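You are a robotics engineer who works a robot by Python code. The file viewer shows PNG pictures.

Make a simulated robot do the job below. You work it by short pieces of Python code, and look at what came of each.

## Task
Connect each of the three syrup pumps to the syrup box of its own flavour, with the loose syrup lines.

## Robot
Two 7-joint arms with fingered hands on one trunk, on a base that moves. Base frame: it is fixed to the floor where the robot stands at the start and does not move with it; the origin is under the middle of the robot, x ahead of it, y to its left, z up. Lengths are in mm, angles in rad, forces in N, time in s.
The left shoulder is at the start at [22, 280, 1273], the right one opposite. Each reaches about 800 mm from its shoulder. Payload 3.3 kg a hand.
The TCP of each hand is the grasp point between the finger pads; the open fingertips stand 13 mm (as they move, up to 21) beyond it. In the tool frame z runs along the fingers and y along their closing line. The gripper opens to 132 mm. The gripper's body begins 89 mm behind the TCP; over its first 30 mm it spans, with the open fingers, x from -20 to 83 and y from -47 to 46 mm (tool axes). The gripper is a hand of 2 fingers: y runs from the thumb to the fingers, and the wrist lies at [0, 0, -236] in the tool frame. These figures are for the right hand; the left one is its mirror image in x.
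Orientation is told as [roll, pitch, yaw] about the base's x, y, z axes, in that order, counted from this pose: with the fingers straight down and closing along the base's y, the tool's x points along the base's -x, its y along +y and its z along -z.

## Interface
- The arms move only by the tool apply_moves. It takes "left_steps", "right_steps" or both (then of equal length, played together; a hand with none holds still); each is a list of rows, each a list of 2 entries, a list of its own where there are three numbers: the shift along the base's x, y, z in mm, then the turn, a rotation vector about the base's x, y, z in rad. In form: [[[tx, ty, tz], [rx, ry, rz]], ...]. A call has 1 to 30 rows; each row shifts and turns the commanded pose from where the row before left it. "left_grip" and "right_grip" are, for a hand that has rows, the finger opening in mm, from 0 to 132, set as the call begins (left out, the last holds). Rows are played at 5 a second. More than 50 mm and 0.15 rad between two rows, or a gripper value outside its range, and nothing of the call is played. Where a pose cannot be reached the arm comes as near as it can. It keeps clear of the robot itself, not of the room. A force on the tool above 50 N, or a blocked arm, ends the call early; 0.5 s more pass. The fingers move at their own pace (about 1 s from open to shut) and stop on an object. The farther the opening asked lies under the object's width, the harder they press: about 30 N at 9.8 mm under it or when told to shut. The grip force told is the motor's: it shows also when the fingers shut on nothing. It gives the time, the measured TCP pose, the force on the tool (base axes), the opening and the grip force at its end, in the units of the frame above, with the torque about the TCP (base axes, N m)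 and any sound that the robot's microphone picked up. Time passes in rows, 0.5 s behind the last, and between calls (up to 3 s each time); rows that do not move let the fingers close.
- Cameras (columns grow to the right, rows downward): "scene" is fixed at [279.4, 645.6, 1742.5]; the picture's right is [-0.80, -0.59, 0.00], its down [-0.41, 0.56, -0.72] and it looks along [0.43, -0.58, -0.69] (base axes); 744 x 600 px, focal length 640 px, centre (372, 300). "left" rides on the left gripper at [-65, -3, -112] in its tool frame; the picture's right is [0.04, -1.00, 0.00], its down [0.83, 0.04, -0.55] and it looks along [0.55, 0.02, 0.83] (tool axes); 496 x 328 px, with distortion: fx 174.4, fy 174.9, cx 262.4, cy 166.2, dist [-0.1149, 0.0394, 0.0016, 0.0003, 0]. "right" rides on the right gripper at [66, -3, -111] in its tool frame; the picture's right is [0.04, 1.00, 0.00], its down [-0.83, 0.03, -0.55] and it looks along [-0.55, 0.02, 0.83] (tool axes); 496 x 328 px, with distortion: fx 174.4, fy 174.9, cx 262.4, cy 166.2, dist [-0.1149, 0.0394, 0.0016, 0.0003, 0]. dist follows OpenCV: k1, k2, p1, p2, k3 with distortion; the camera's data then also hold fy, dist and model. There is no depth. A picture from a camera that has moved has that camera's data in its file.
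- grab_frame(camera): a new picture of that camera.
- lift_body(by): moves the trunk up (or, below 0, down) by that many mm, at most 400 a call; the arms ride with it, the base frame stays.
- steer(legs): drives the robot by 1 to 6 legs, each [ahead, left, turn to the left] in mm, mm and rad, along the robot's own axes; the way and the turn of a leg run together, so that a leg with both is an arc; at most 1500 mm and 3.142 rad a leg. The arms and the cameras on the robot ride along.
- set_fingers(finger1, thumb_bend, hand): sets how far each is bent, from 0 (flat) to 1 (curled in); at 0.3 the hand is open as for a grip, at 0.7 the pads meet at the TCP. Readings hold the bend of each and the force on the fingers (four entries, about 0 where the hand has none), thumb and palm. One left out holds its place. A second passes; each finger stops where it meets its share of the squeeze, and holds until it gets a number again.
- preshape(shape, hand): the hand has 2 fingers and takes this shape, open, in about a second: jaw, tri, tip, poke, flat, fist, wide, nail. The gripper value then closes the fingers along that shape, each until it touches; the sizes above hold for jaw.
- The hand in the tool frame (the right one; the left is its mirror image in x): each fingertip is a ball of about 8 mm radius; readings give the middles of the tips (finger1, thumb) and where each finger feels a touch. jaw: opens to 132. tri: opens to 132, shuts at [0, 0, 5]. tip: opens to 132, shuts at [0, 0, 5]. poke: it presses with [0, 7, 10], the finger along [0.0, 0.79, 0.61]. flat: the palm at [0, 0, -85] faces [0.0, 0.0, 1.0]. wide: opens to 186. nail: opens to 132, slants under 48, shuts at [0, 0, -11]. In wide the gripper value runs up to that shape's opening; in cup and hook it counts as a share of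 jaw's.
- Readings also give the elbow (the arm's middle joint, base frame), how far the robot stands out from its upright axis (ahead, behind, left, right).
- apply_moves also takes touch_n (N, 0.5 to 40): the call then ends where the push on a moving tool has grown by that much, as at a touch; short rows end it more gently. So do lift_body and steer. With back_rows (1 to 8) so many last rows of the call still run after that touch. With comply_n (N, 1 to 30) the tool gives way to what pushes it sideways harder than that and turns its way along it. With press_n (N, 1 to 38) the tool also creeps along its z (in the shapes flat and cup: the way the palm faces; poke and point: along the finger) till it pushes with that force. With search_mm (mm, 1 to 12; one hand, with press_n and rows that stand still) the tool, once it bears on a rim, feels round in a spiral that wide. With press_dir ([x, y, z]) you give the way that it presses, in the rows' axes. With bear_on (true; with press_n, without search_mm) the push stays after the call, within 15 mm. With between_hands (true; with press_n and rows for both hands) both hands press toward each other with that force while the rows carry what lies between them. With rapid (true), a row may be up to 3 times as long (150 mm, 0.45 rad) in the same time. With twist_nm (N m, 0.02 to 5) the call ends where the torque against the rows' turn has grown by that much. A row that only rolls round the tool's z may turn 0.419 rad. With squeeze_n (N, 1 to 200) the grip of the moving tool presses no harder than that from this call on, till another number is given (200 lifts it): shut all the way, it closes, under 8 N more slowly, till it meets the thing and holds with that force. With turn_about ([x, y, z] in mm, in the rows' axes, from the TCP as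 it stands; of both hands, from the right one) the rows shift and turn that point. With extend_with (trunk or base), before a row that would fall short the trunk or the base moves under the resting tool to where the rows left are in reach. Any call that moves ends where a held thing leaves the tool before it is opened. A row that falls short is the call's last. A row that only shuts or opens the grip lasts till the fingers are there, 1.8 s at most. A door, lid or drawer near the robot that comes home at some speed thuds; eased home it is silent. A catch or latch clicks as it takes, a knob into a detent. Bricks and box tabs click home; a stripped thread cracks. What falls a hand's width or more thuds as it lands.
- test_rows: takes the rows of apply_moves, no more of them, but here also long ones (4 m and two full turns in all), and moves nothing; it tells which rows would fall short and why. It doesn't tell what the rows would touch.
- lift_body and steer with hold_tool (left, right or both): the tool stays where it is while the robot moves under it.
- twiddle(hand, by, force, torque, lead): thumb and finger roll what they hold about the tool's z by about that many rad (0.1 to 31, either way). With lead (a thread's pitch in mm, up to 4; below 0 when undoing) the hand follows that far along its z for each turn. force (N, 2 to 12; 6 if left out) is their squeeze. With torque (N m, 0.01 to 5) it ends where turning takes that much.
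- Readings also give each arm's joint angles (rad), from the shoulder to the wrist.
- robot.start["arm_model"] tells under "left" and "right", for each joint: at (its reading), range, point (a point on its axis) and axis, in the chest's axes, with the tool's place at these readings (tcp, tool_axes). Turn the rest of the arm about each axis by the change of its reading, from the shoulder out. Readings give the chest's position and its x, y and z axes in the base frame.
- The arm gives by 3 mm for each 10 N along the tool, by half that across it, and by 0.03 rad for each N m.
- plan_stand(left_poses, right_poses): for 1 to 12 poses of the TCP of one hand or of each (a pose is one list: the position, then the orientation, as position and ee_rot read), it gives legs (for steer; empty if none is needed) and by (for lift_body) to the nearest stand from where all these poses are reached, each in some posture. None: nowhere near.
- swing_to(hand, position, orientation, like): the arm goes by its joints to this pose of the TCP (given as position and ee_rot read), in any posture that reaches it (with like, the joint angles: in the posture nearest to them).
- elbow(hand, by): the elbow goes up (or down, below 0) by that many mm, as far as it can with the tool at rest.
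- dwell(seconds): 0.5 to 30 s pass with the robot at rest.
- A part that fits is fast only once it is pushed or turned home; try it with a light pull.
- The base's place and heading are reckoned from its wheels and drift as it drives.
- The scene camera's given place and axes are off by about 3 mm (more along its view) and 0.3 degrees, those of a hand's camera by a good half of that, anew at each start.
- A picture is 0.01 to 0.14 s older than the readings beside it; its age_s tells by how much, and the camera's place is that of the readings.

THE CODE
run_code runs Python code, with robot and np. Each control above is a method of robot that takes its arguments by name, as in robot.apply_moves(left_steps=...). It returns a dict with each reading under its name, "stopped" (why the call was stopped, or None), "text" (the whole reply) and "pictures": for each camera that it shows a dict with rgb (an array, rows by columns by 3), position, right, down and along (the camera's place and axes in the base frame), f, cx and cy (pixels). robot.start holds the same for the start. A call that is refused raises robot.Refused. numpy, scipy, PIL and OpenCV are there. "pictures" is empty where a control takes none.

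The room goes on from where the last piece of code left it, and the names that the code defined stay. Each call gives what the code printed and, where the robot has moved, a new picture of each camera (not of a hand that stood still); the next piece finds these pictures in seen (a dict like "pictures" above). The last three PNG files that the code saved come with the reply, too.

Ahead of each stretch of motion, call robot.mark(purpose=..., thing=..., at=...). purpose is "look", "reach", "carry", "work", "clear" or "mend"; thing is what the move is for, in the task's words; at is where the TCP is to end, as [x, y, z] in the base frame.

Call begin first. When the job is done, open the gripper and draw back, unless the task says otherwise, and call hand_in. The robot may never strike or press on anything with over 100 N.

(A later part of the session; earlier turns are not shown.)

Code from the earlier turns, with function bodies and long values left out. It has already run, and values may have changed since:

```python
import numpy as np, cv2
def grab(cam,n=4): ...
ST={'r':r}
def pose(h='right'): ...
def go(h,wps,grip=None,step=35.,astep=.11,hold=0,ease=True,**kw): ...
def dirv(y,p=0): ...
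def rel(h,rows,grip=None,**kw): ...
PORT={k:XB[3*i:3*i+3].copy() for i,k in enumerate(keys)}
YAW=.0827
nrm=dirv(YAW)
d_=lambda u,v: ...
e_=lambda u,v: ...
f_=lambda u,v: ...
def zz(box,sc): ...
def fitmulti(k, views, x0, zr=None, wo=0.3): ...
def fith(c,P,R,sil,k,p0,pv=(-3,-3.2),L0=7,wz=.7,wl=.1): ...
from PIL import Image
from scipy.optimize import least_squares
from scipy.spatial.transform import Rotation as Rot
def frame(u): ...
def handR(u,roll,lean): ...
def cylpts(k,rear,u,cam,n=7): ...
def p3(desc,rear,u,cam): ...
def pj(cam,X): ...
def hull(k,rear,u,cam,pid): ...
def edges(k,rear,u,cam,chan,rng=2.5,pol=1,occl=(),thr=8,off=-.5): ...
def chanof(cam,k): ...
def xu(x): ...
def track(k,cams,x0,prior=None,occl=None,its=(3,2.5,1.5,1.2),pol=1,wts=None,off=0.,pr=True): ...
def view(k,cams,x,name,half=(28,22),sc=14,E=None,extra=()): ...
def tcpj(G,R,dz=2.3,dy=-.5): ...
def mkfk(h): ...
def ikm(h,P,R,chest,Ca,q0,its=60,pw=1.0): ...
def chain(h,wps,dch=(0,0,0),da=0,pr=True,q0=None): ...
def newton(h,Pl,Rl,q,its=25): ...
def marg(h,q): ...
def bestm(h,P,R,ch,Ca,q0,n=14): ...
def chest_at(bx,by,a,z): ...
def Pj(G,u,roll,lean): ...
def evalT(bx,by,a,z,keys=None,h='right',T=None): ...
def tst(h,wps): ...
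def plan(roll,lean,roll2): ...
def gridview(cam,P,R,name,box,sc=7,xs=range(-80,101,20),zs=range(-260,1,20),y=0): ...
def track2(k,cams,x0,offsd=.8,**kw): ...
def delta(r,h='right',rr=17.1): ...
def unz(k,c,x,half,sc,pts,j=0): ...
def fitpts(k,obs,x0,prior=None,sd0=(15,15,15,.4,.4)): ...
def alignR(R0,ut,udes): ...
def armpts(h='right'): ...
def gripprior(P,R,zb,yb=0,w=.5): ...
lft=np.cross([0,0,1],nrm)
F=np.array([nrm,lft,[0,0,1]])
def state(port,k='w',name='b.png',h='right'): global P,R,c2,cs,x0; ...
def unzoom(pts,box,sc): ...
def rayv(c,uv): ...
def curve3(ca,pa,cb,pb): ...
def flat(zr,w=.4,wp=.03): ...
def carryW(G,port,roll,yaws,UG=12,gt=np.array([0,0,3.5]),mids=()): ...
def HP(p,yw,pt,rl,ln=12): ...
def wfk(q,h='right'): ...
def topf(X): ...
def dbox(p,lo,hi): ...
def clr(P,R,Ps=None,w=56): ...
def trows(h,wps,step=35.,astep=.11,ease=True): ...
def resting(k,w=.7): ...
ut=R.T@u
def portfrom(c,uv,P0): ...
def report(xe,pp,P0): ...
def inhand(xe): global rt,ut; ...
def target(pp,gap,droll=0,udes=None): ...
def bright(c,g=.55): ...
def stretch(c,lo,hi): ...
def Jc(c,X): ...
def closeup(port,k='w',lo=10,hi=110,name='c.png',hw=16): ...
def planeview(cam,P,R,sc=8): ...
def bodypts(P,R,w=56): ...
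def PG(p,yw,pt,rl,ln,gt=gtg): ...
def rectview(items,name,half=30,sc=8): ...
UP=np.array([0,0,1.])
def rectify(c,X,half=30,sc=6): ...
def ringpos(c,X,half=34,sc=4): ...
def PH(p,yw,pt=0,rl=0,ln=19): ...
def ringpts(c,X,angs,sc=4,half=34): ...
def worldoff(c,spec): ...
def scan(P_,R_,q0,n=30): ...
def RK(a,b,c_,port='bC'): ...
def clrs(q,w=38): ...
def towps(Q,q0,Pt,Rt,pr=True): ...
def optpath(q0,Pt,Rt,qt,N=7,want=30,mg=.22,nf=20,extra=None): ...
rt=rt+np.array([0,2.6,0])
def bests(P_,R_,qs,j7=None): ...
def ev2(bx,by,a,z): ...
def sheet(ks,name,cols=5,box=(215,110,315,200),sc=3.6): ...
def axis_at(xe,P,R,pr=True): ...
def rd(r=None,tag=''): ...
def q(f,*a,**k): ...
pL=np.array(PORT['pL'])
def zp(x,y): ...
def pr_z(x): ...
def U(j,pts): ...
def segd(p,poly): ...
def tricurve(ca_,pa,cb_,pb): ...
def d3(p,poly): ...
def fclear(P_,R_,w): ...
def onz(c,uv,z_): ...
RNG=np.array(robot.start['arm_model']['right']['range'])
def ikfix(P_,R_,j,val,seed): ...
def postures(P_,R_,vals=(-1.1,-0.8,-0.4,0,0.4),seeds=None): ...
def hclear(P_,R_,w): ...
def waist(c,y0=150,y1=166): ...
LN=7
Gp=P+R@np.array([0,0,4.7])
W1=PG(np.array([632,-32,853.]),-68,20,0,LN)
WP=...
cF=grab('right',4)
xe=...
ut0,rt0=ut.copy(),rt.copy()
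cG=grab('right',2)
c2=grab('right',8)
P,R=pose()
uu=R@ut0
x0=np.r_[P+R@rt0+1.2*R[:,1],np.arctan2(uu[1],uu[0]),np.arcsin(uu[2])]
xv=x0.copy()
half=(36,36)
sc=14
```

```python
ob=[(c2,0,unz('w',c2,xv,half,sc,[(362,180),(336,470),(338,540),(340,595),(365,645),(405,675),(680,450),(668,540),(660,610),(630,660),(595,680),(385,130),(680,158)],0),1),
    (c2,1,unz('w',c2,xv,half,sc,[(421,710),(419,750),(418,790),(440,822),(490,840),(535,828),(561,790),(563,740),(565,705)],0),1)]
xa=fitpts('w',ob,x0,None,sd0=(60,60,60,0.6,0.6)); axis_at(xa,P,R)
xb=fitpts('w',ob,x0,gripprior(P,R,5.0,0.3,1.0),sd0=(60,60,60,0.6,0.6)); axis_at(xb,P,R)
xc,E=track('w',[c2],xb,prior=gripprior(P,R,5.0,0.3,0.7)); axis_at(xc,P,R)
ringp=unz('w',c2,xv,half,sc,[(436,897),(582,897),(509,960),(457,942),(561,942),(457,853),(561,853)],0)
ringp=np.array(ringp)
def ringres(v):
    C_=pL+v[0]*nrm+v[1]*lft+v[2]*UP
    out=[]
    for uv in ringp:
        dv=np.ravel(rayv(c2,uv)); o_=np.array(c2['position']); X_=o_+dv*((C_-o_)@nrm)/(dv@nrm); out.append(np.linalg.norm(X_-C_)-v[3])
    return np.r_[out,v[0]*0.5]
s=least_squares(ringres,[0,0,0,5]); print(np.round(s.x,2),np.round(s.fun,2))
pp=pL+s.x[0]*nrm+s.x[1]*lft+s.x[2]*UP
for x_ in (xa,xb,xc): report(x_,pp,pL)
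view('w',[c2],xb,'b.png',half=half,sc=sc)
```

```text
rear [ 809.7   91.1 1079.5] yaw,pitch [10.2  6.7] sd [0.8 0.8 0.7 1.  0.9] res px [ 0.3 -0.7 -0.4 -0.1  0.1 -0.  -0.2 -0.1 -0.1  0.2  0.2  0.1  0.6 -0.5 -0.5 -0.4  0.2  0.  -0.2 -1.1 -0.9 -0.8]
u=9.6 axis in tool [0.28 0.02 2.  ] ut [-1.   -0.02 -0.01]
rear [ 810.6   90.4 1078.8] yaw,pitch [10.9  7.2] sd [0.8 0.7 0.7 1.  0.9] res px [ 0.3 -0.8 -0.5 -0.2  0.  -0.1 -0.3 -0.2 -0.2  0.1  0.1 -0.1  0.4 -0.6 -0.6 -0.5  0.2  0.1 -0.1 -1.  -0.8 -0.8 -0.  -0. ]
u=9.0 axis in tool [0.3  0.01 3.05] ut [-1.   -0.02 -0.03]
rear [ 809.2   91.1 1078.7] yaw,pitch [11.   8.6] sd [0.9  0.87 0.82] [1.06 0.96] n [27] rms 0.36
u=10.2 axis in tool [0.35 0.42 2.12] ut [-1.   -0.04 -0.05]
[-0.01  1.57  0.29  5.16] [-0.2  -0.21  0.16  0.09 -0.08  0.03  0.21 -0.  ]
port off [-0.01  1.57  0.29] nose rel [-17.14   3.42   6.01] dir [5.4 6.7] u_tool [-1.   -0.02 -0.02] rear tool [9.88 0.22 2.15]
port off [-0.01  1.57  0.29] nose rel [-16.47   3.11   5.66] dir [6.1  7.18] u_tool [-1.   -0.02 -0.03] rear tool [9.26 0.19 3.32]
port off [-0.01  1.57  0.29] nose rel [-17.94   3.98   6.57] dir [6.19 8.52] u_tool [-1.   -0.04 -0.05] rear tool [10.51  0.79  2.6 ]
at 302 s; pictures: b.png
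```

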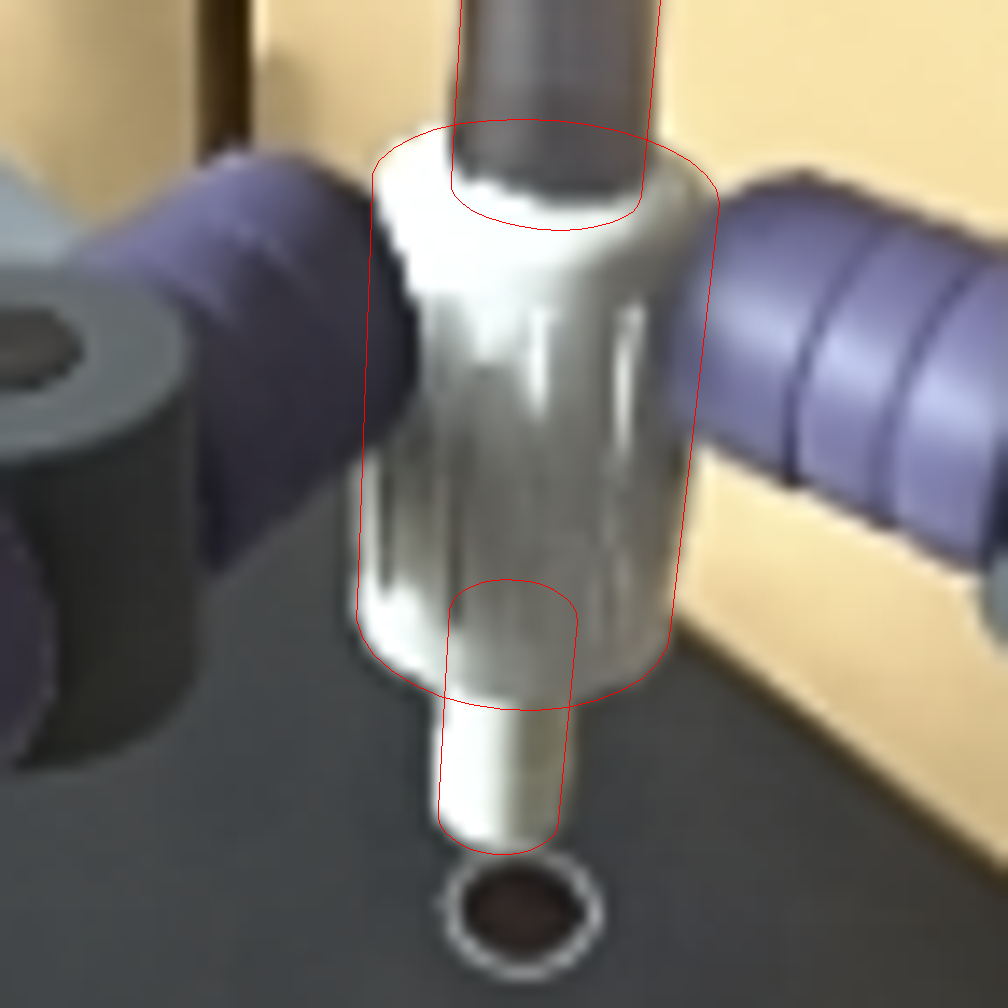

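```python
cH=c2
sheet(['cD','cE','cF','cH'],'a.png',cols=4,box=(245,130,281,202),sc=13)
```

```text
at 302 s; pictures: a.png
```

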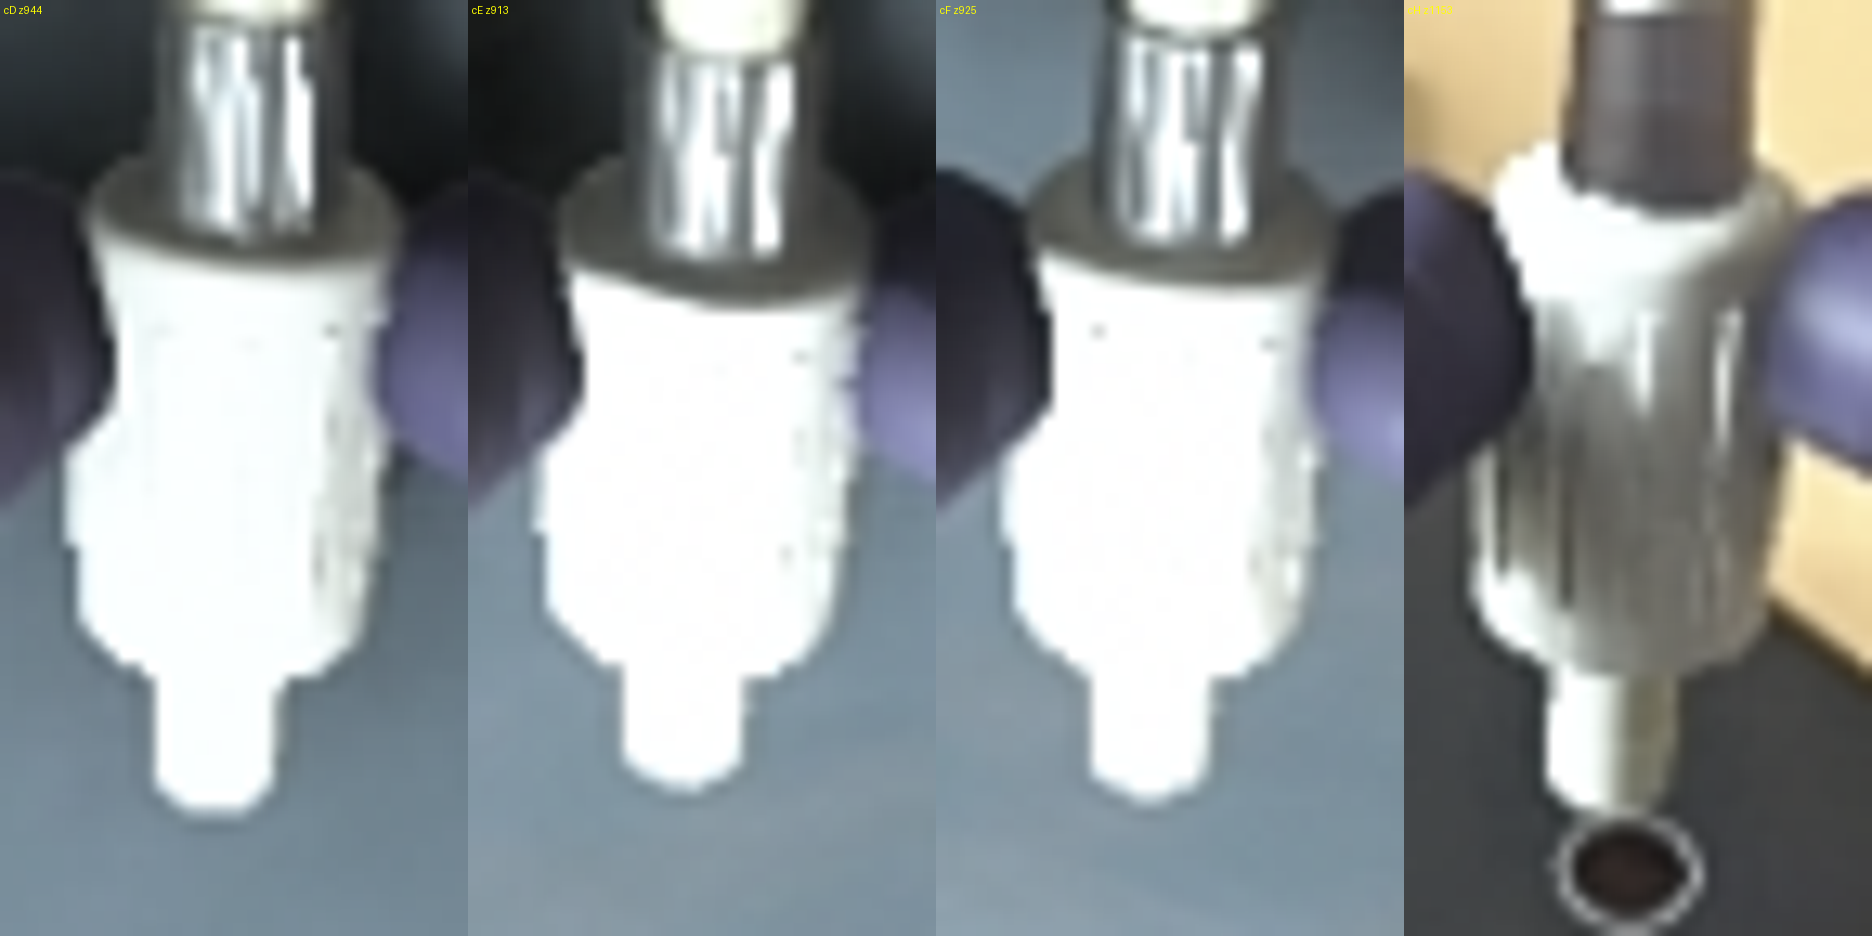

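```python
xe=xb.copy(); inhand(xe); print(ut,rt)
ut=np.array([-1,-0.022,-0.026]); ut/=np.linalg.norm(ut)
nose_t=R.T@(xu(xe)[0]+42*xu(xe)[1]-P); rt=nose_t-42*ut; print(nose_t)
zp_=R[:,2]-nrm*(R[:,2]@nrm); zp_/=np.linalg.norm(zp_)
udes=nrm*np.cos(np.radians(2.5))-zp_*np.sin(np.radians(2.5))
for dr in (0,-4,4):
    Pt,Rt=target(pp,5,dr,udes)
    Ps,Rs=target(pp,-15,dr,udes)
    print(dr,np.round(Pt-P,1),np.round(np.degrees(Rot.from_matrix(Rt@R.T).as_rotvec()),1),'roll',np.degrees(np.arctan2(-Rt[:,2]@lft,-Rt[2,2])),'lean',np.degrees(np.arcsin(Rt[:,2]@nrm)),np.round(clr(Ps,Rs,None,14),1),trows('right',[(Pt,Rt),(Ps,Rs)])[:150])
print(np.round(F.T@(Pt+Rt@nose_t-pp),2))
print([(tuple(int(v) for v in np.round(F.T@(p-pp))),r_) for p,r_ in bodypts(*target(pp,-15,0,udes),14)])
Image.fromarray(np.clip(c2['rgb'],0,255).astype(np.uint8)).resize((1488,984),Image.BICUBIC).save('a.png')
```

```text
[-1.   -0.02 -0.03] [9.26 0.19 3.32]
[-32.71  -0.64   2.06]
0 [11.4  0.1 -2.5] [-0.5  5.5 -4. ] roll 47.83498407442512 lean 1.011004669264192 [5 9] right hand would fall short: row 2 (row 2: joint 1 at its end (1 is at the shoulder); short by 24.0 mm and 0.035 rad; another posture of the arm reach
-4 [11.5 -0.  -2.4] [ 3.4  6.1 -3.7] roll 43.835721107859435 lean 1.0047841485416176 [6 9] right hand would fall short: row 2 (row 2: joint 1 at its end (1 is at the shoulder); short by 17.0 mm and 0.017 rad; another posture of the arm reach
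4 [11.4  0.3 -2.7] [-4.5  4.9 -4.3] roll 51.83424761216563 lean 1.0050515368814872 [ 2 14] right hand would fall short: row 1, 2 (row 1: joint 1 at its end (1 is at the shoulder); short by 3.0 mm and 0.052 rad; another posture of the arm rea
[-4.93 -0.82  0.  ]
[((-19, 4, -13), 8), ((-15, -15, 9), 8), ((-23, 27, -10), 11), ((-16, -9, 32), 11), ((-30, 63, -2), 12), ((-18, 1, 68), 12), ((-35, 88, 49), 22), ((-28, 54, 87), 22), ((-102, 69, 83), 17), ((-3, 80, 71), 11), ((-6, 95, 85), 11), ((-39, 107, 102), 33), ((-44, 136, 129), 36), ((-51, 170, 159), 48), ((-35, 89, 85), 30)]
at 302 s; pictures: scene, a.png
```

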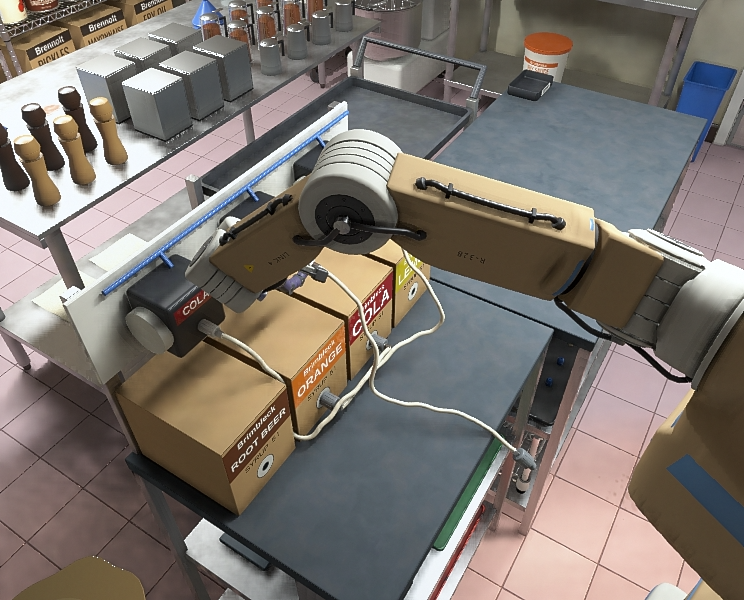

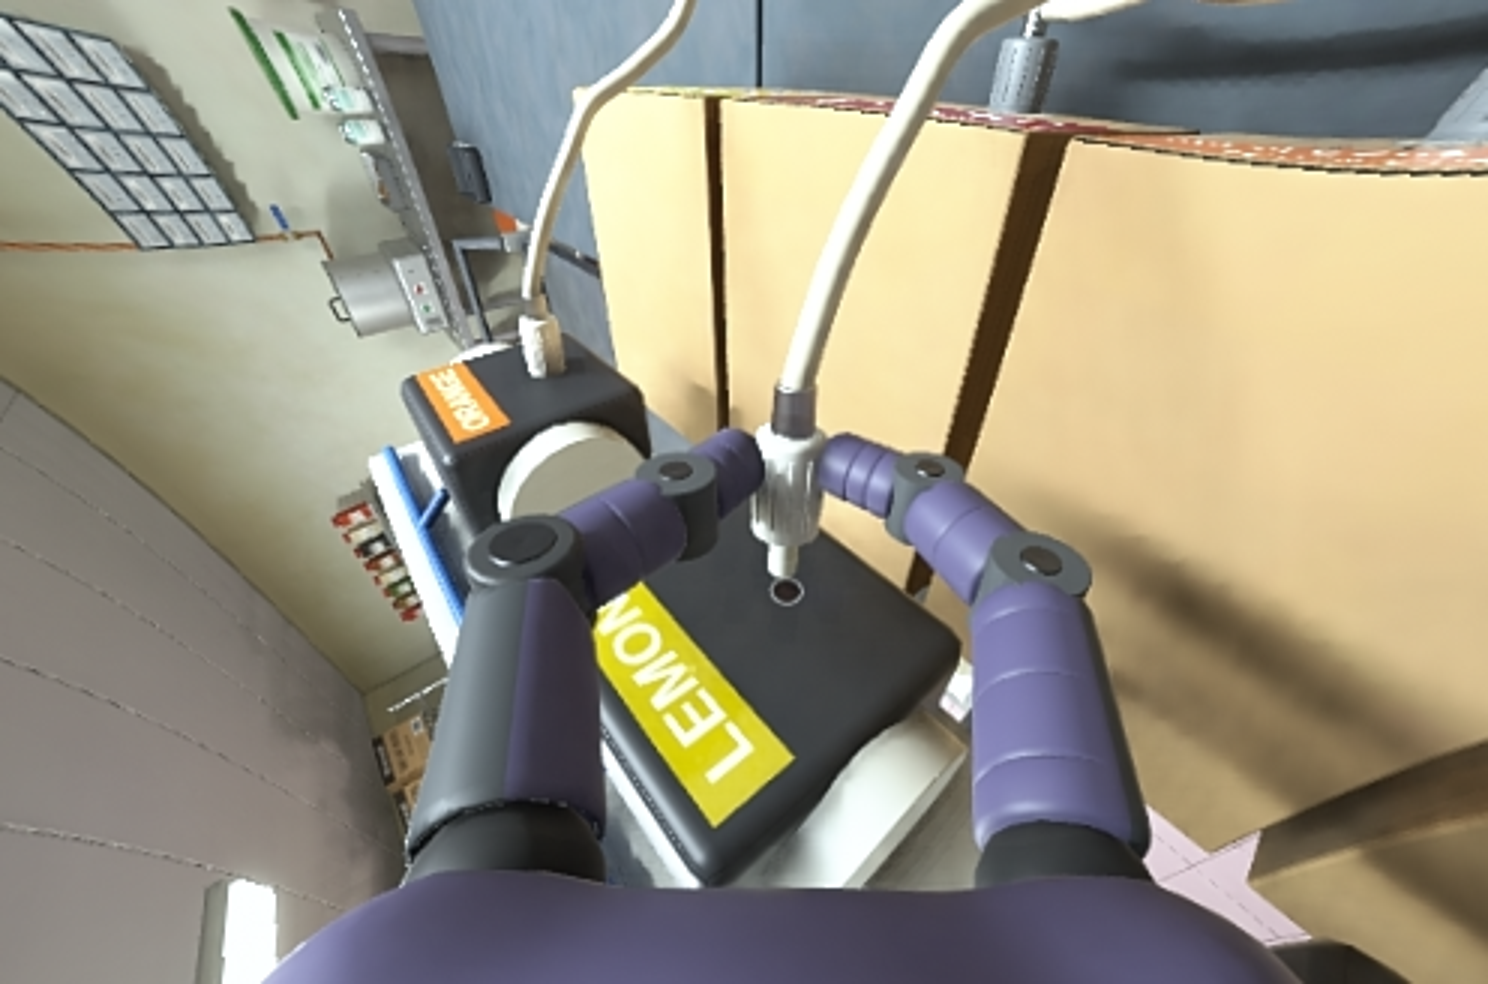

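```python
qn=np.array(ST['r']['right_joint angles']); print(qn)
for dr in (-8,-13,-18,-25):
    Pt,Rt=target(pp,5,dr,udes)
    Ps,Rs=target(pp,-15,dr,udes); Px,Rx=target(pp,-23,dr,udes)
    print(dr,np.round(clr(Ps,Rs,None,14),1),trows('right',[(Pt,Rt),(Px,Rx)],step=8)[:200])
    for q_ in postures(Ps,Rs,vals=(-1.1,-0.9,-0.6,-0.3,0.0),seeds=[qn,np.array([-0.3,2.2,-0.9,1.2,-0.9,0.4,1.2])]): print('    ',np.round(q_,2),'marg %.2f'%np.min(np.minimum(q_-RNG[:,0],RNG[:,1]-q_)))
print([(tuple(int(v) for v in np.round(F@(p-pp))),r_) for p,r_ in bodypts(*target(pp,-15,-13,udes),14)])
```

```text
[-0.98  2.23 -0.5   1.21 -1.03  0.56  1.21]
-8 [5 6] right hand would fall short: row 6 (row 6: joint 1 at its end (1 is at the shoulder); short by 6.0 mm and 0.0 rad; another posture of the arm reaches the last pose; with 
-13 [3 6] every row is in reach
     [-1.1   2.11 -0.51  0.77 -0.94  0.95  0.96] marg 0.05
-18 [3 6] every row is in reach
     [-1.1   2.02 -0.31  0.6  -1.18  0.89  0.69] marg 0.05
     [-0.9   2.13 -0.74  0.93 -0.67  0.95  1.15] marg 0.25
     [-0.9   2.17 -0.83  0.98 -0.51  0.96  1.27] marg 0.25
-25 [4 5] every row is in reach
     [-1.1   1.95 -0.16  0.44 -1.31  0.87  0.48] marg 0.05
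     [-0.9   1.96 -0.35  0.61 -1.2   0.84  0.61] marg 0.25
[((-18, 10, -11), 8), ((-17, -15, 6), 8), ((-19, 32, -2), 11), ((-17, -14, 30), 11), ((-20, 66, 13), 12), ((-17, -11, 67), 12), ((-20, 79, 69), 22), ((-19, 36, 98), 22), ((-90, 63, 100), 17), ((10, 62, 88), 11), ((10, 73, 104), 11), ((-20, 86, 125), 33), ((-21, 109, 157), 36), ((-22, 135, 195), 48), ((-20, 72, 104), 30)]
at 302 s; pictures: scene
```

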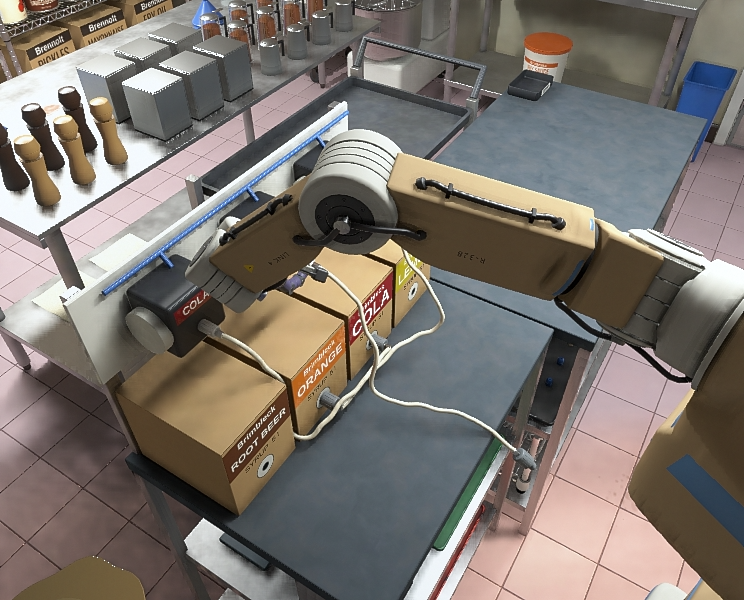

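```python
Ps,Rs=target(pp,-22,-3,udes)
print(trows('right',[target(pp,5,-3,udes),(Ps,Rs)],step=8))
def bestmarg(P_,R_,seed):
    def f(q_):
        p,Rm,_=wfk(q_); m=np.minimum(q_-RNG[:,0],RNG[:,1]-q_)
        return np.r_[(p-P_)/2,Rot.from_matrix(Rm@R_.T).as_rotvec()*100,np.maximum(0,0.45-m)*1.0]
    s=least_squares(f,seed); q_=s.x
    return q_,np.min(np.minimum(q_-RNG[:,0],RNG[:,1]-q_)),np.linalg.norm(s.fun[:6])
for dl_ in [(0,0,0),(0,0,-60),(0,0,-120),(0,0,60),(0,0,120),(30,0,0),(0,40,0),(0,80,0),(20,40,0)]:
    q_,m_,e_=bestmarg(Ps-np.array(dl_),Rs,qn); print(dl_,np.round(q_,2),'marg %.2f err %.2f'%(m_,e_))
```

```text
right hand would fall short: row 3, 4, 5 (row 3: joint 1 at its end (1 is at the shoulder); short by 7.0 mm and 0.0 rad; another posture of the arm reaches the last pose;
(0, 0, 0) [-1.32  2.26 -0.84  0.85 -0.28  1.11  1.56] marg -0.17 err 0.01
(0, 0, -60) [-1.15  2.31 -0.95  0.88 -0.42  1.16  1.37] marg 0.00 err 0.01
(0, 0, -120) [-1.04  2.35 -1.09  0.86 -0.47  1.26  1.25] marg 0.12 err 0.01
(0, 0, 60) [-1.57  2.22 -0.71  0.73 -0.07  1.11  1.8 ] marg -0.42 err 0.02
(0, 0, 120) [-2.02  2.14 -0.37  0.35  0.02  1.24  1.94] marg -0.87 err 0.18
(30, 0, 0) [-1.17  2.26 -0.6   0.98 -0.84  0.91  1.19] marg -0.02 err 0.01
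(0, 40, 0) [-1.24  2.19 -0.79  0.9  -0.48  1.    1.36] marg -0.09 err 0.01
(0, 80, 0) [-1.15  2.11 -0.78  0.92 -0.62  0.9   1.2 ] marg 0.01 err 0.01
(20, 40, 0) [-1.11  2.17 -0.63  0.98 -0.85  0.84  1.12] marg 0.04 err 0.01
at 302 s; pictures: scene
```

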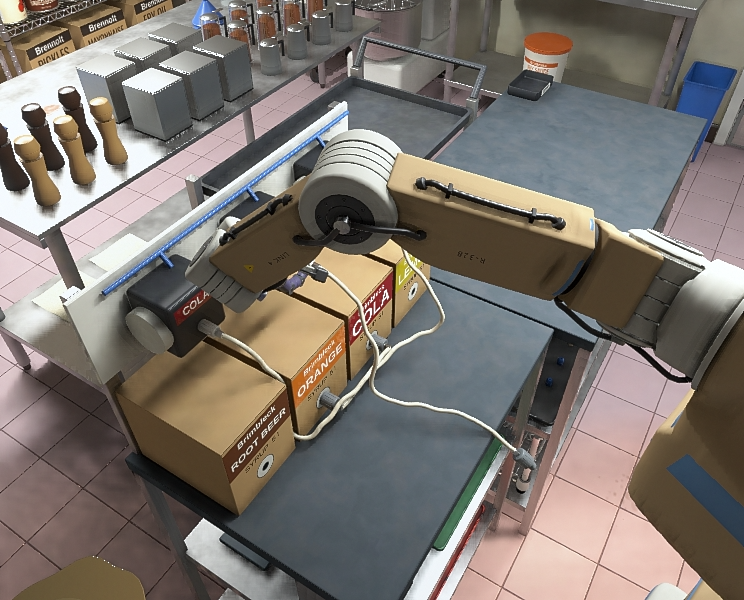

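```python
for dr in (-4,-7,-10):
    Ps,Rs=target(pp,-21,dr,udes)
    for dz in (-60,-90,-120):
        q_,m_,e_=bestmarg(Ps-np.array([0,0,dz]),Rs,qn); print(dr,dz,np.round(q_,2),'marg %.2f err %.2f'%(m_,e_))
bL=np.array(PORT['bL'])
for rl in (-25,0):
  for dz in (0,-90):
    Pb,Rb=PG(bL-13*nrm,np.degrees(YAW),0,rl,22)
    best=max((bestmarg(Pb-np.array([0,0,dz]),Rb,sd) for sd in (qn,np.array([-0.8,1.0,-0.6,1.5,0.9,-0.6,0.5]),np.array([0,1.5,-1.5,1.5,0,0,1.5]),np.array([0.3,1.2,-0.6,1.2,-0.8,-0.3,1.5]))),key=lambda t:t[1]-t[2])
    print('bL',rl,dz,np.round(best[0],2),'marg %.2f err %.2f'%best[1:])
```

```text
-4 -60 [-1.12  2.3  -0.93  0.89 -0.47  1.15  1.33] marg 0.03 err 0.01
-4 -90 [-1.06  2.33 -1.    0.88 -0.51  1.2   1.26] marg 0.09 err 0.01
-4 -120 [-1.02  2.35 -1.07  0.86 -0.52  1.25  1.21] marg 0.14 err 0.00
-7 -60 [-1.06  2.28 -0.92  0.89 -0.52  1.13  1.27] marg 0.09 err 0.01
-7 -90 [-1.    2.31 -0.98  0.87 -0.56  1.18  1.2 ] marg 0.15 err 0.01
-7 -120 [-0.96  2.33 -1.05  0.84 -0.58  1.25  1.14] marg 0.19 err 0.00
-10 -60 [-0.99  2.26 -0.91  0.89 -0.57  1.12  1.21] marg 0.16 err 0.01
-10 -90 [-0.94  2.29 -0.97  0.86 -0.62  1.18  1.14] marg 0.21 err 0.00
-10 -120 [-0.91  2.31 -1.03  0.83 -0.63  1.24  1.08] marg 0.24 err 0.00
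bL -25 0 [-1.03  0.75  0.19  0.2   0.    1.13  0.5 ] marg 0.12 err 2.94
bL -25 -90 [ 1.75  2.38 -2.28  0.43 -0.87  1.   -0.17] marg 0.19 err 0.01
bL 0 0 [-0.71  1.28 -1.98  0.94  1.03 -0.32  1.72] marg 0.43 err 0.00
bL 0 -90 [-0.79  1.44 -2.15  1.15  1.32 -0.39  1.66] marg 0.14 err 0.01
at 302 s; pictures: none, as the robot has not moved
```

```python
robot.mark(purpose='carry',thing='white plug of the lemon syrup line',at=[float(v) for v in target(pp,5,-7,udes)[0]])
ST['r']=robot.lift_body(by=-90,hold_tool='right')
print(ST['r']['stopped']); rd(tag='lowered'); print(ST['r']['right_joint angles'],ST['r']['chest position'],ST['r']['right_ee_rot'])
c2=grab('right',6); P,R=pose()
cI=c2
sheet(['cH','cI'],'a.png',cols=2,box=(245,130,281,206),sc=13)
Pt,Rt=target(pp,5,-7,udes); Px,Rx=target(pp,-22,-7,udes)
print(trows('right',[(Pt,Rt),(Px,Rx)],step=8)[:300])
```

```text
None
lowered t=303.6 P=[818.2, 94.7, 1082.2] w=15.0 gf=25.5 ff=[24.2, 23.8] F=[-0.4, -0.6, -0.4] tips=[[0.4, 13.9, 3.8], [-0.3, -13.3, 2.9]] touch=[[0.3, 8.1, 5.9], [-0.3, -7.9, 3.7]] delta (array([4.7, 2. ]), array([-0.2,  0. ]))
[-0.724, 2.349, -0.689, 1.236, -1.133, 0.649, 1.016] [50.1, 157.5, 1236.6] [-0.842, -0.082, 0.181]
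every row is in reach
at 304 s; pictures: scene, left, a.png
```

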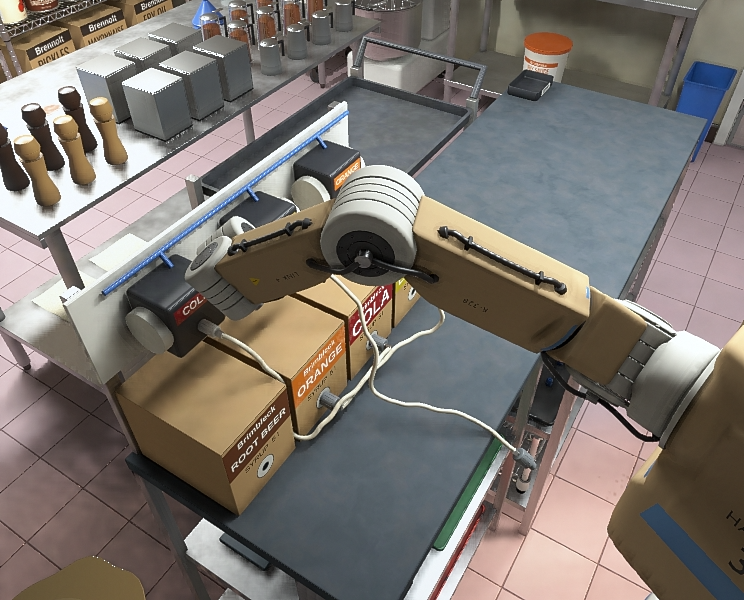

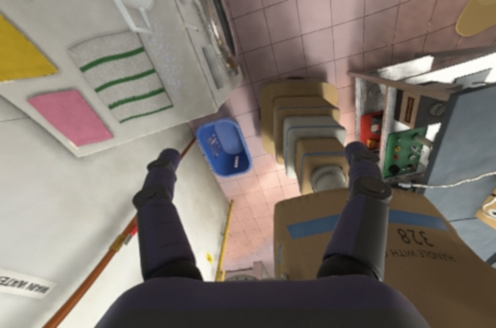

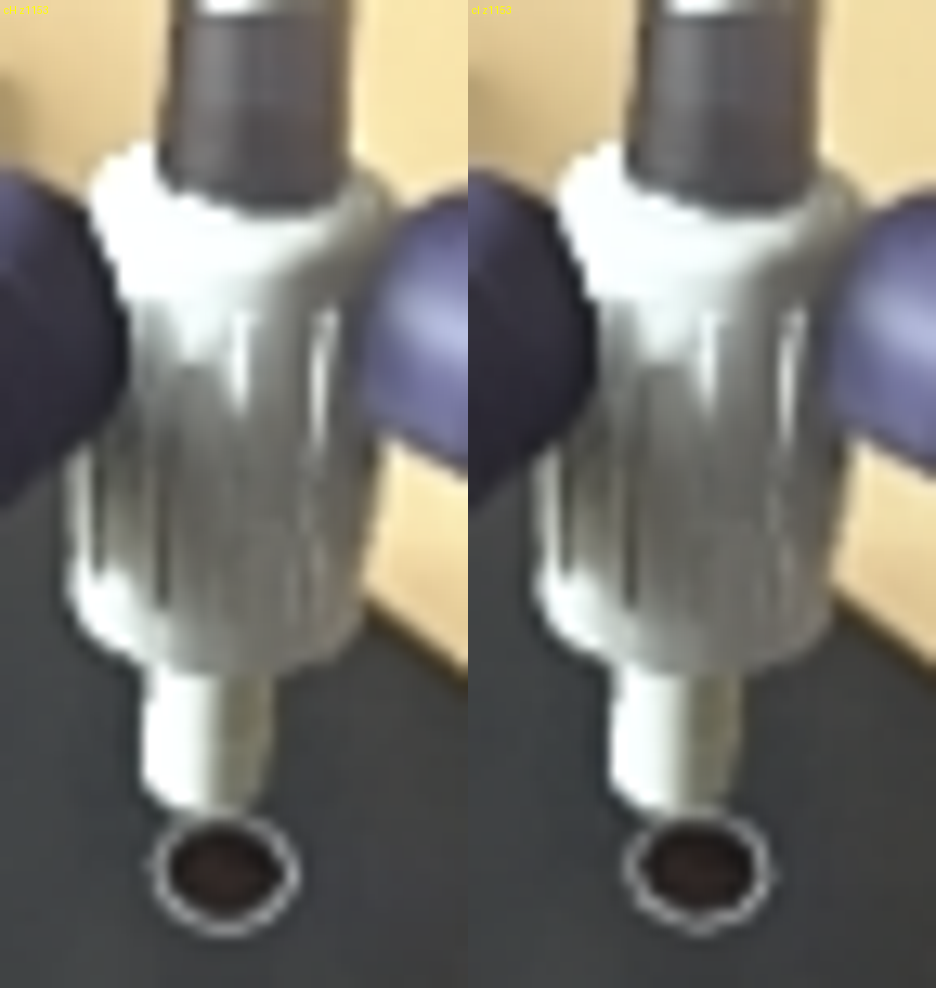

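```python
def torows(Pt,Rt,n,P0=None,R0=None,piv=np.zeros(3)):
    if P0 is None: P0,R0=pose()
    rv=Rot.from_matrix(Rt@R0.T).as_rotvec(); A=P0+R0@piv; B=Pt+Rt@piv
    rows=[]; pp_,RR_=P0,R0
    for i in range(1,n+1):
        t=i/n; t=t*t*(3-2*t)*0.5+t*0.5
        R_=Rot.from_rotvec(rv*t).as_matrix()@R0; P_=A+(B-A)*t-R_@piv
        rows.append((list(P_-pp_),list(Rot.from_matrix(R_@RR_.T).as_rotvec()))); pp_,RR_=P_,R_
    return rows
q(rel,'right',torows(Pt,Rt,4,piv=nose_t))
rd(tag='aligned'); print(ST['r']['right_joint angles'])
c2=grab('right',8); P,R=pose(); cJ=c2
print(np.round(P-Pt,1),np.round(np.degrees(Rot.from_matrix(R@Rt.T).as_rotvec()),1))
sheet(['cI','cJ'],'a.png',cols=2,box=(245,130,281,206),sc=13)
```

```text
aligned t=304.8 P=[831.1, 93.4, 1080.6] w=15.0 gf=25.9 ff=[24.0, 23.6] F=[-0.8, 0.1, -0.5] tips=[[0.4, 13.9, 3.8], [-0.3, -13.3, 2.9]] touch=[[0.3, 9.0, 5.3], [0.3, -8.1, 4.4]] delta (array([4. , 3.8]), array([-0.3,  1.5]))
[-0.848, 2.281, -0.771, 0.939, -1.063, 0.974, 0.857]
[ 0.6 -0.8  0.9] [ 0.1 -0.  -0.2]
at 305 s; pictures: scene, right, a.png
```

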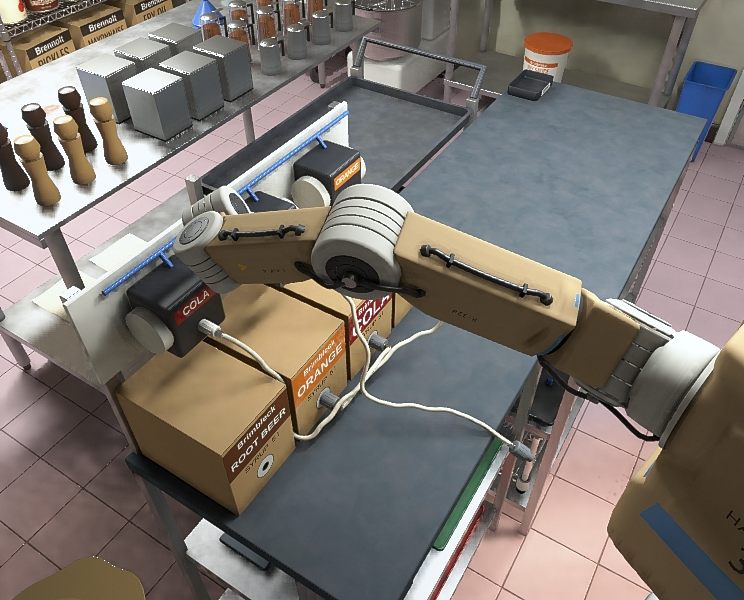

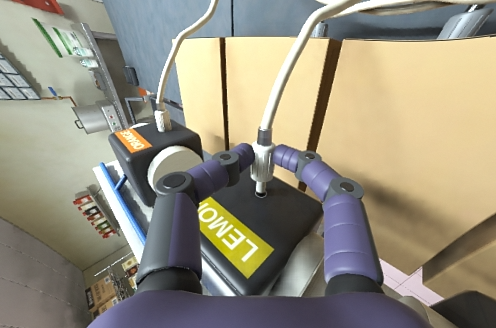

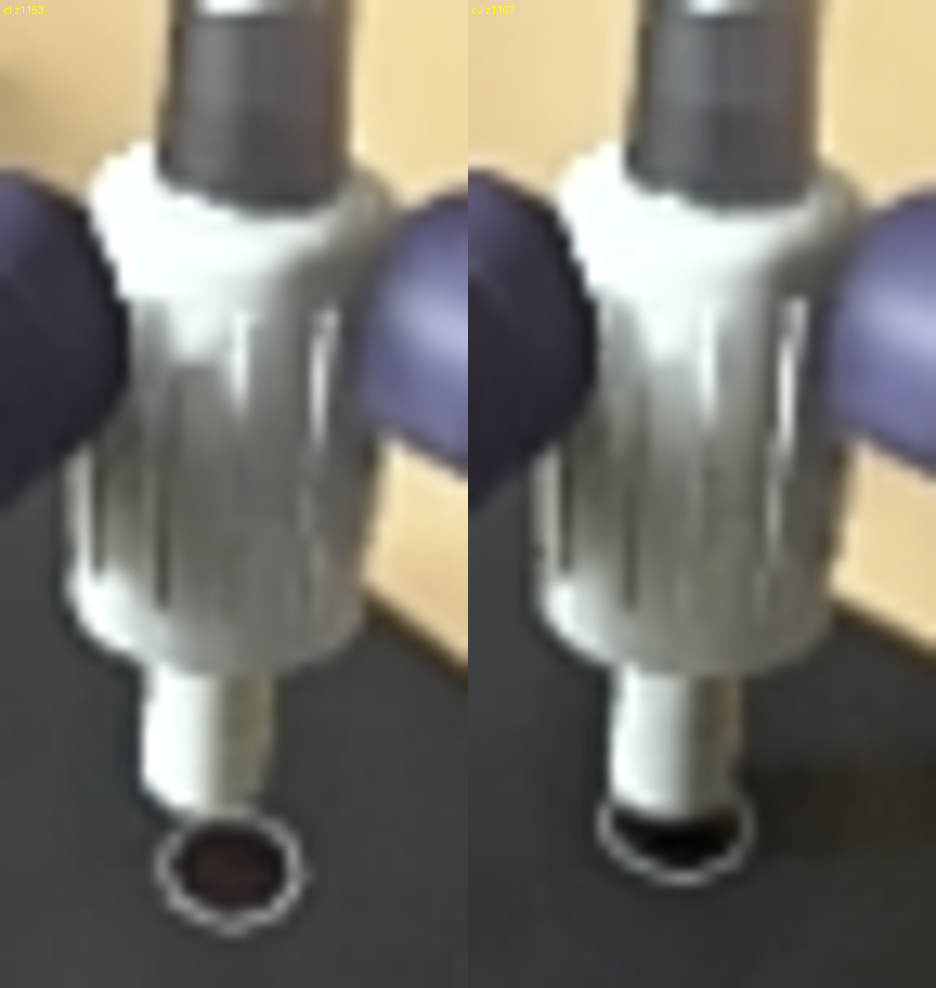

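```python
P,R=pose(); Pal=P.copy()
robot.mark(purpose='work',thing='white plug of the lemon syrup line into the LEMON pump',at=[float(v) for v in P+20*nrm])
q(rel,'right',[(list(2.0*nrm),[0,0,0])]*6,touch_n=2.2)
print(ST['r']['stopped']); rd(tag='mouth'); print(ST['r']['right_joint angles'])
c2=grab('right',8); P,R=pose(); cK=c2
print(np.round(F@(P-Pal),1))
sheet(['cJ','cK'],'a.png',cols=2,box=(245,130,281,206),sc=13)
```

```text
stopped in row 5 (right hand): the force on the tool changed by as much as was asked; the commanded pose now lies on the row's line, as far along as the tool got
mouth t=306.5 P=[837.3, 94.4, 1079.8] w=15.0 gf=25.9 ff=[24.3, 23.2] F=[-0.7, 0.8, -1.0] tips=[[0.4, 13.9, 3.8], [-0.3, -13.3, 2.9]] touch=[[-0.2, 8.7, 4.8], [-0.7, -8.7, 4.1]] delta (array([2.6, 3.5]), array([-1.6, -1.2]))
[-0.892, 2.271, -0.78, 0.89, -1.038, 1.016, 0.855]
[ 6.3  0.5 -0.8]
at 306 s; pictures: scene, right, a.png
```

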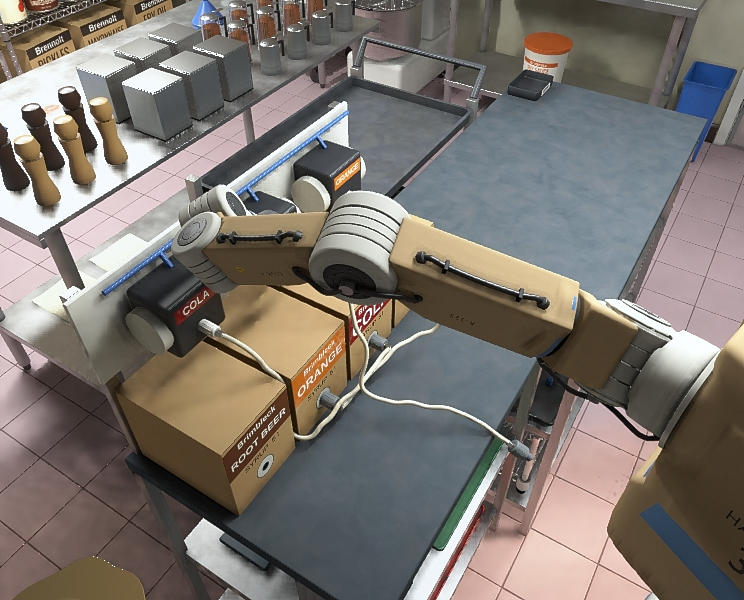

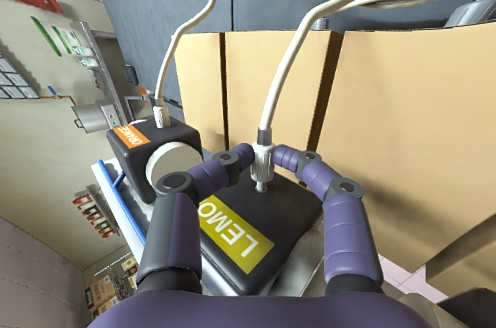

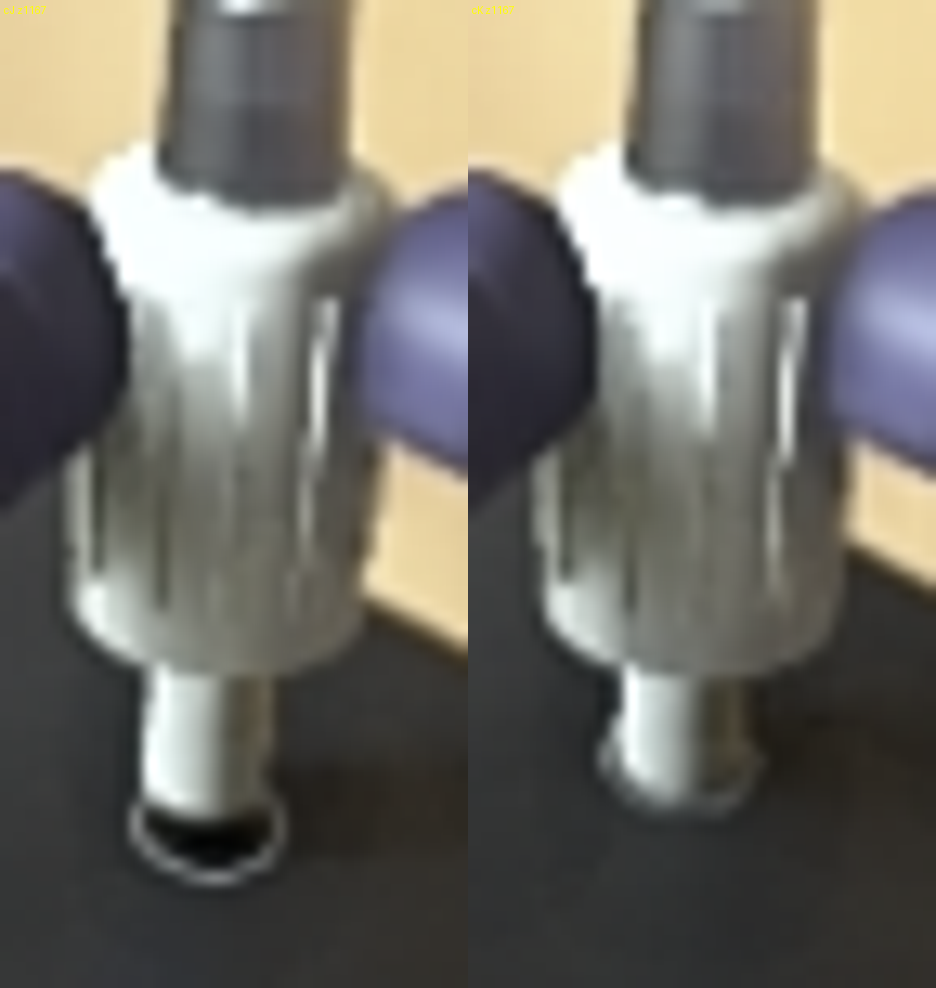

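```python
P,R=pose()
rows=[(list(2.4*nrm+0.35*R[:,1]),[0,0,0])]*2+[(list(2.4*nrm),[0,0,0])]*3
q(rel,'right',rows,touch_n=7)
print(ST['r']['stopped']); rd(tag='push'); print(ST['r']['right_joint angles']); print([l for l in ST['r']['text'].split('\n') if 'heard' in l])
c2=grab('right',6); P,R=pose(); cM=c2
print(np.round(F@(P-Pal),1))
sheet(['cK','cM'],'a.png',cols=2,box=(245,130,281,206),sc=13)
```

```text
stopped in row 4 (right hand): the force on the tool changed by as much as was asked; the commanded pose now lies on the row's line, as far along as the tool got
push t=307.7 P=[838.7, 94.4, 1079.0] w=15.0 gf=25.9 ff=[23.7, 24.8] F=[-3.2, -1.5, 0.6] tips=[[0.4, 13.9, 3.8], [-0.3, -13.3, 2.9]] touch=[[-0.4, 9.6, 5.6], [0.3, -8.4, 4.3]] delta (array([5.3, 3.8]), array([-2.3,  1.6]))
[-0.918, 2.265, -0.778, 0.867, -1.028, 1.035, 0.86]
[]
[ 7.7  0.4 -1.6]
at 308 s; pictures: scene, a.png
```

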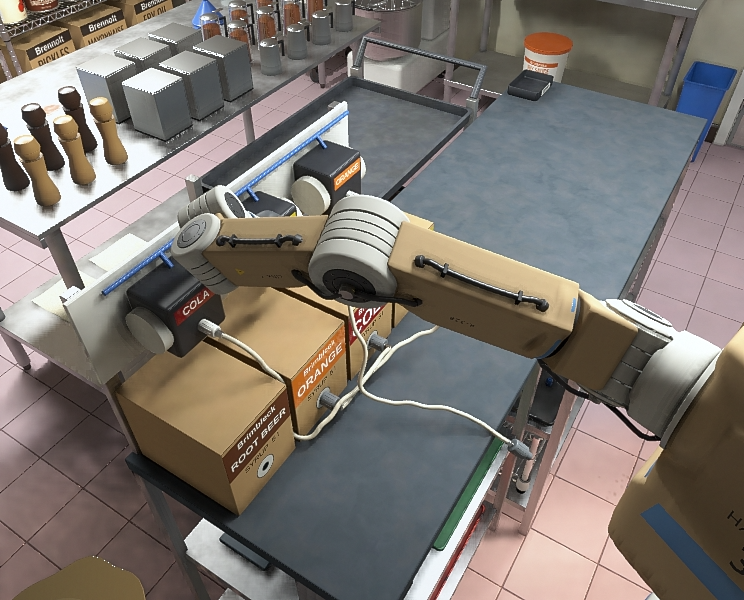

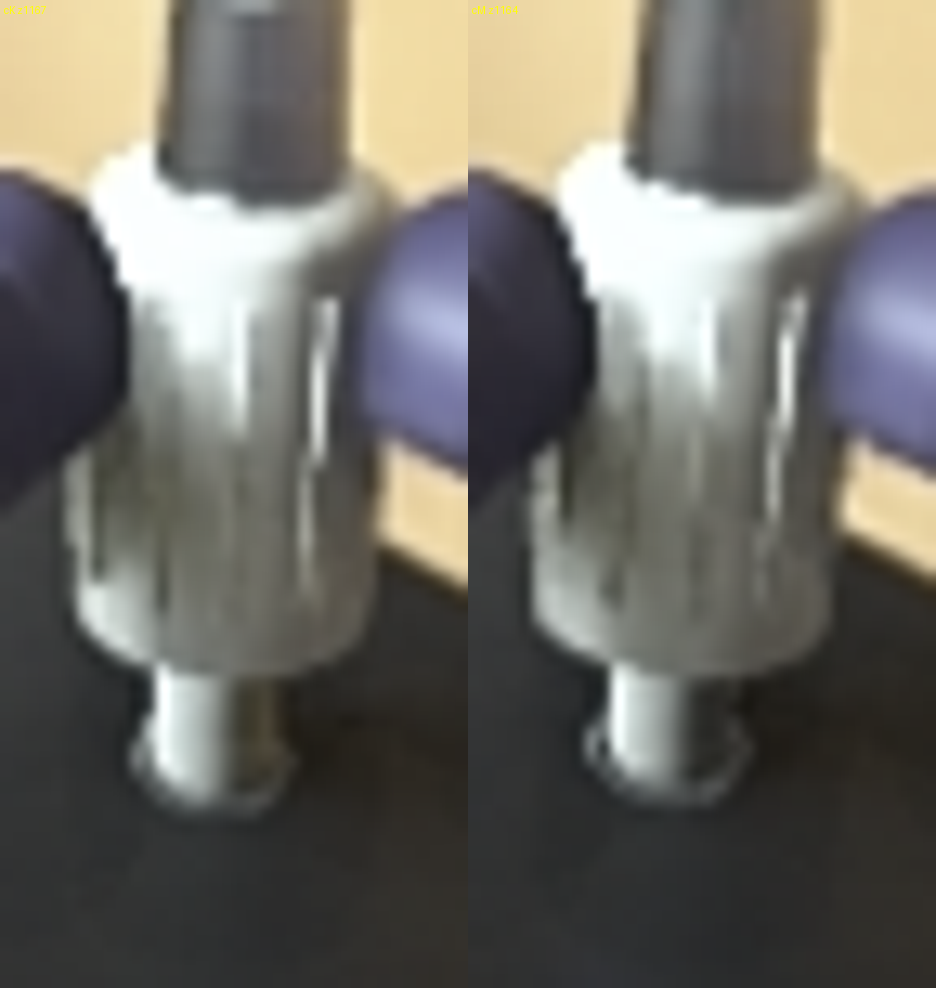

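```python
sheet(['cD','cJ','cK','cM'],'a.png',cols=4,box=(245,122,281,198),sc=13)
uu=R@ut; x0=np.r_[P+R@rt,np.arctan2(uu[1],uu[0]),np.arcsin(uu[2])]
xe,E=track('w',[c2],x0,prior=gripprior(P,R,3.0,0.3,0.7)); axis_at(xe,P,R)
report(xe,pp,pL)
print('hand lean',np.degrees(np.arcsin(R[:,2]@nrm)),'y.n',np.degrees(np.arcsin(R[:,1]@nrm)))
view('w',[c2],xe,'b.png',half=(36,36),sc=14,E=E)
```

```text
rear [ 866.4   82.7 1062.3] yaw,pitch [-18.6 -26.7] sd [1.23 0.7  0.91] [0.8  0.84] n [16] rms 0.37
u=-31.7 axis in tool [-0.61 -0.41  3.66] ut [-0.81  0.01  0.59]
port off [-0.01  1.57  0.29] nose rel [ 31.61 -28.48 -34.98] dir [-20.3  -25.72] u_tool [-0.81  0.01  0.59] rear tool [-26.27  -0.14  22.24]
hand lean 1.0585905869932135 y.n -1.3040464366337092
at 308 s; pictures: a.png, b.png
```

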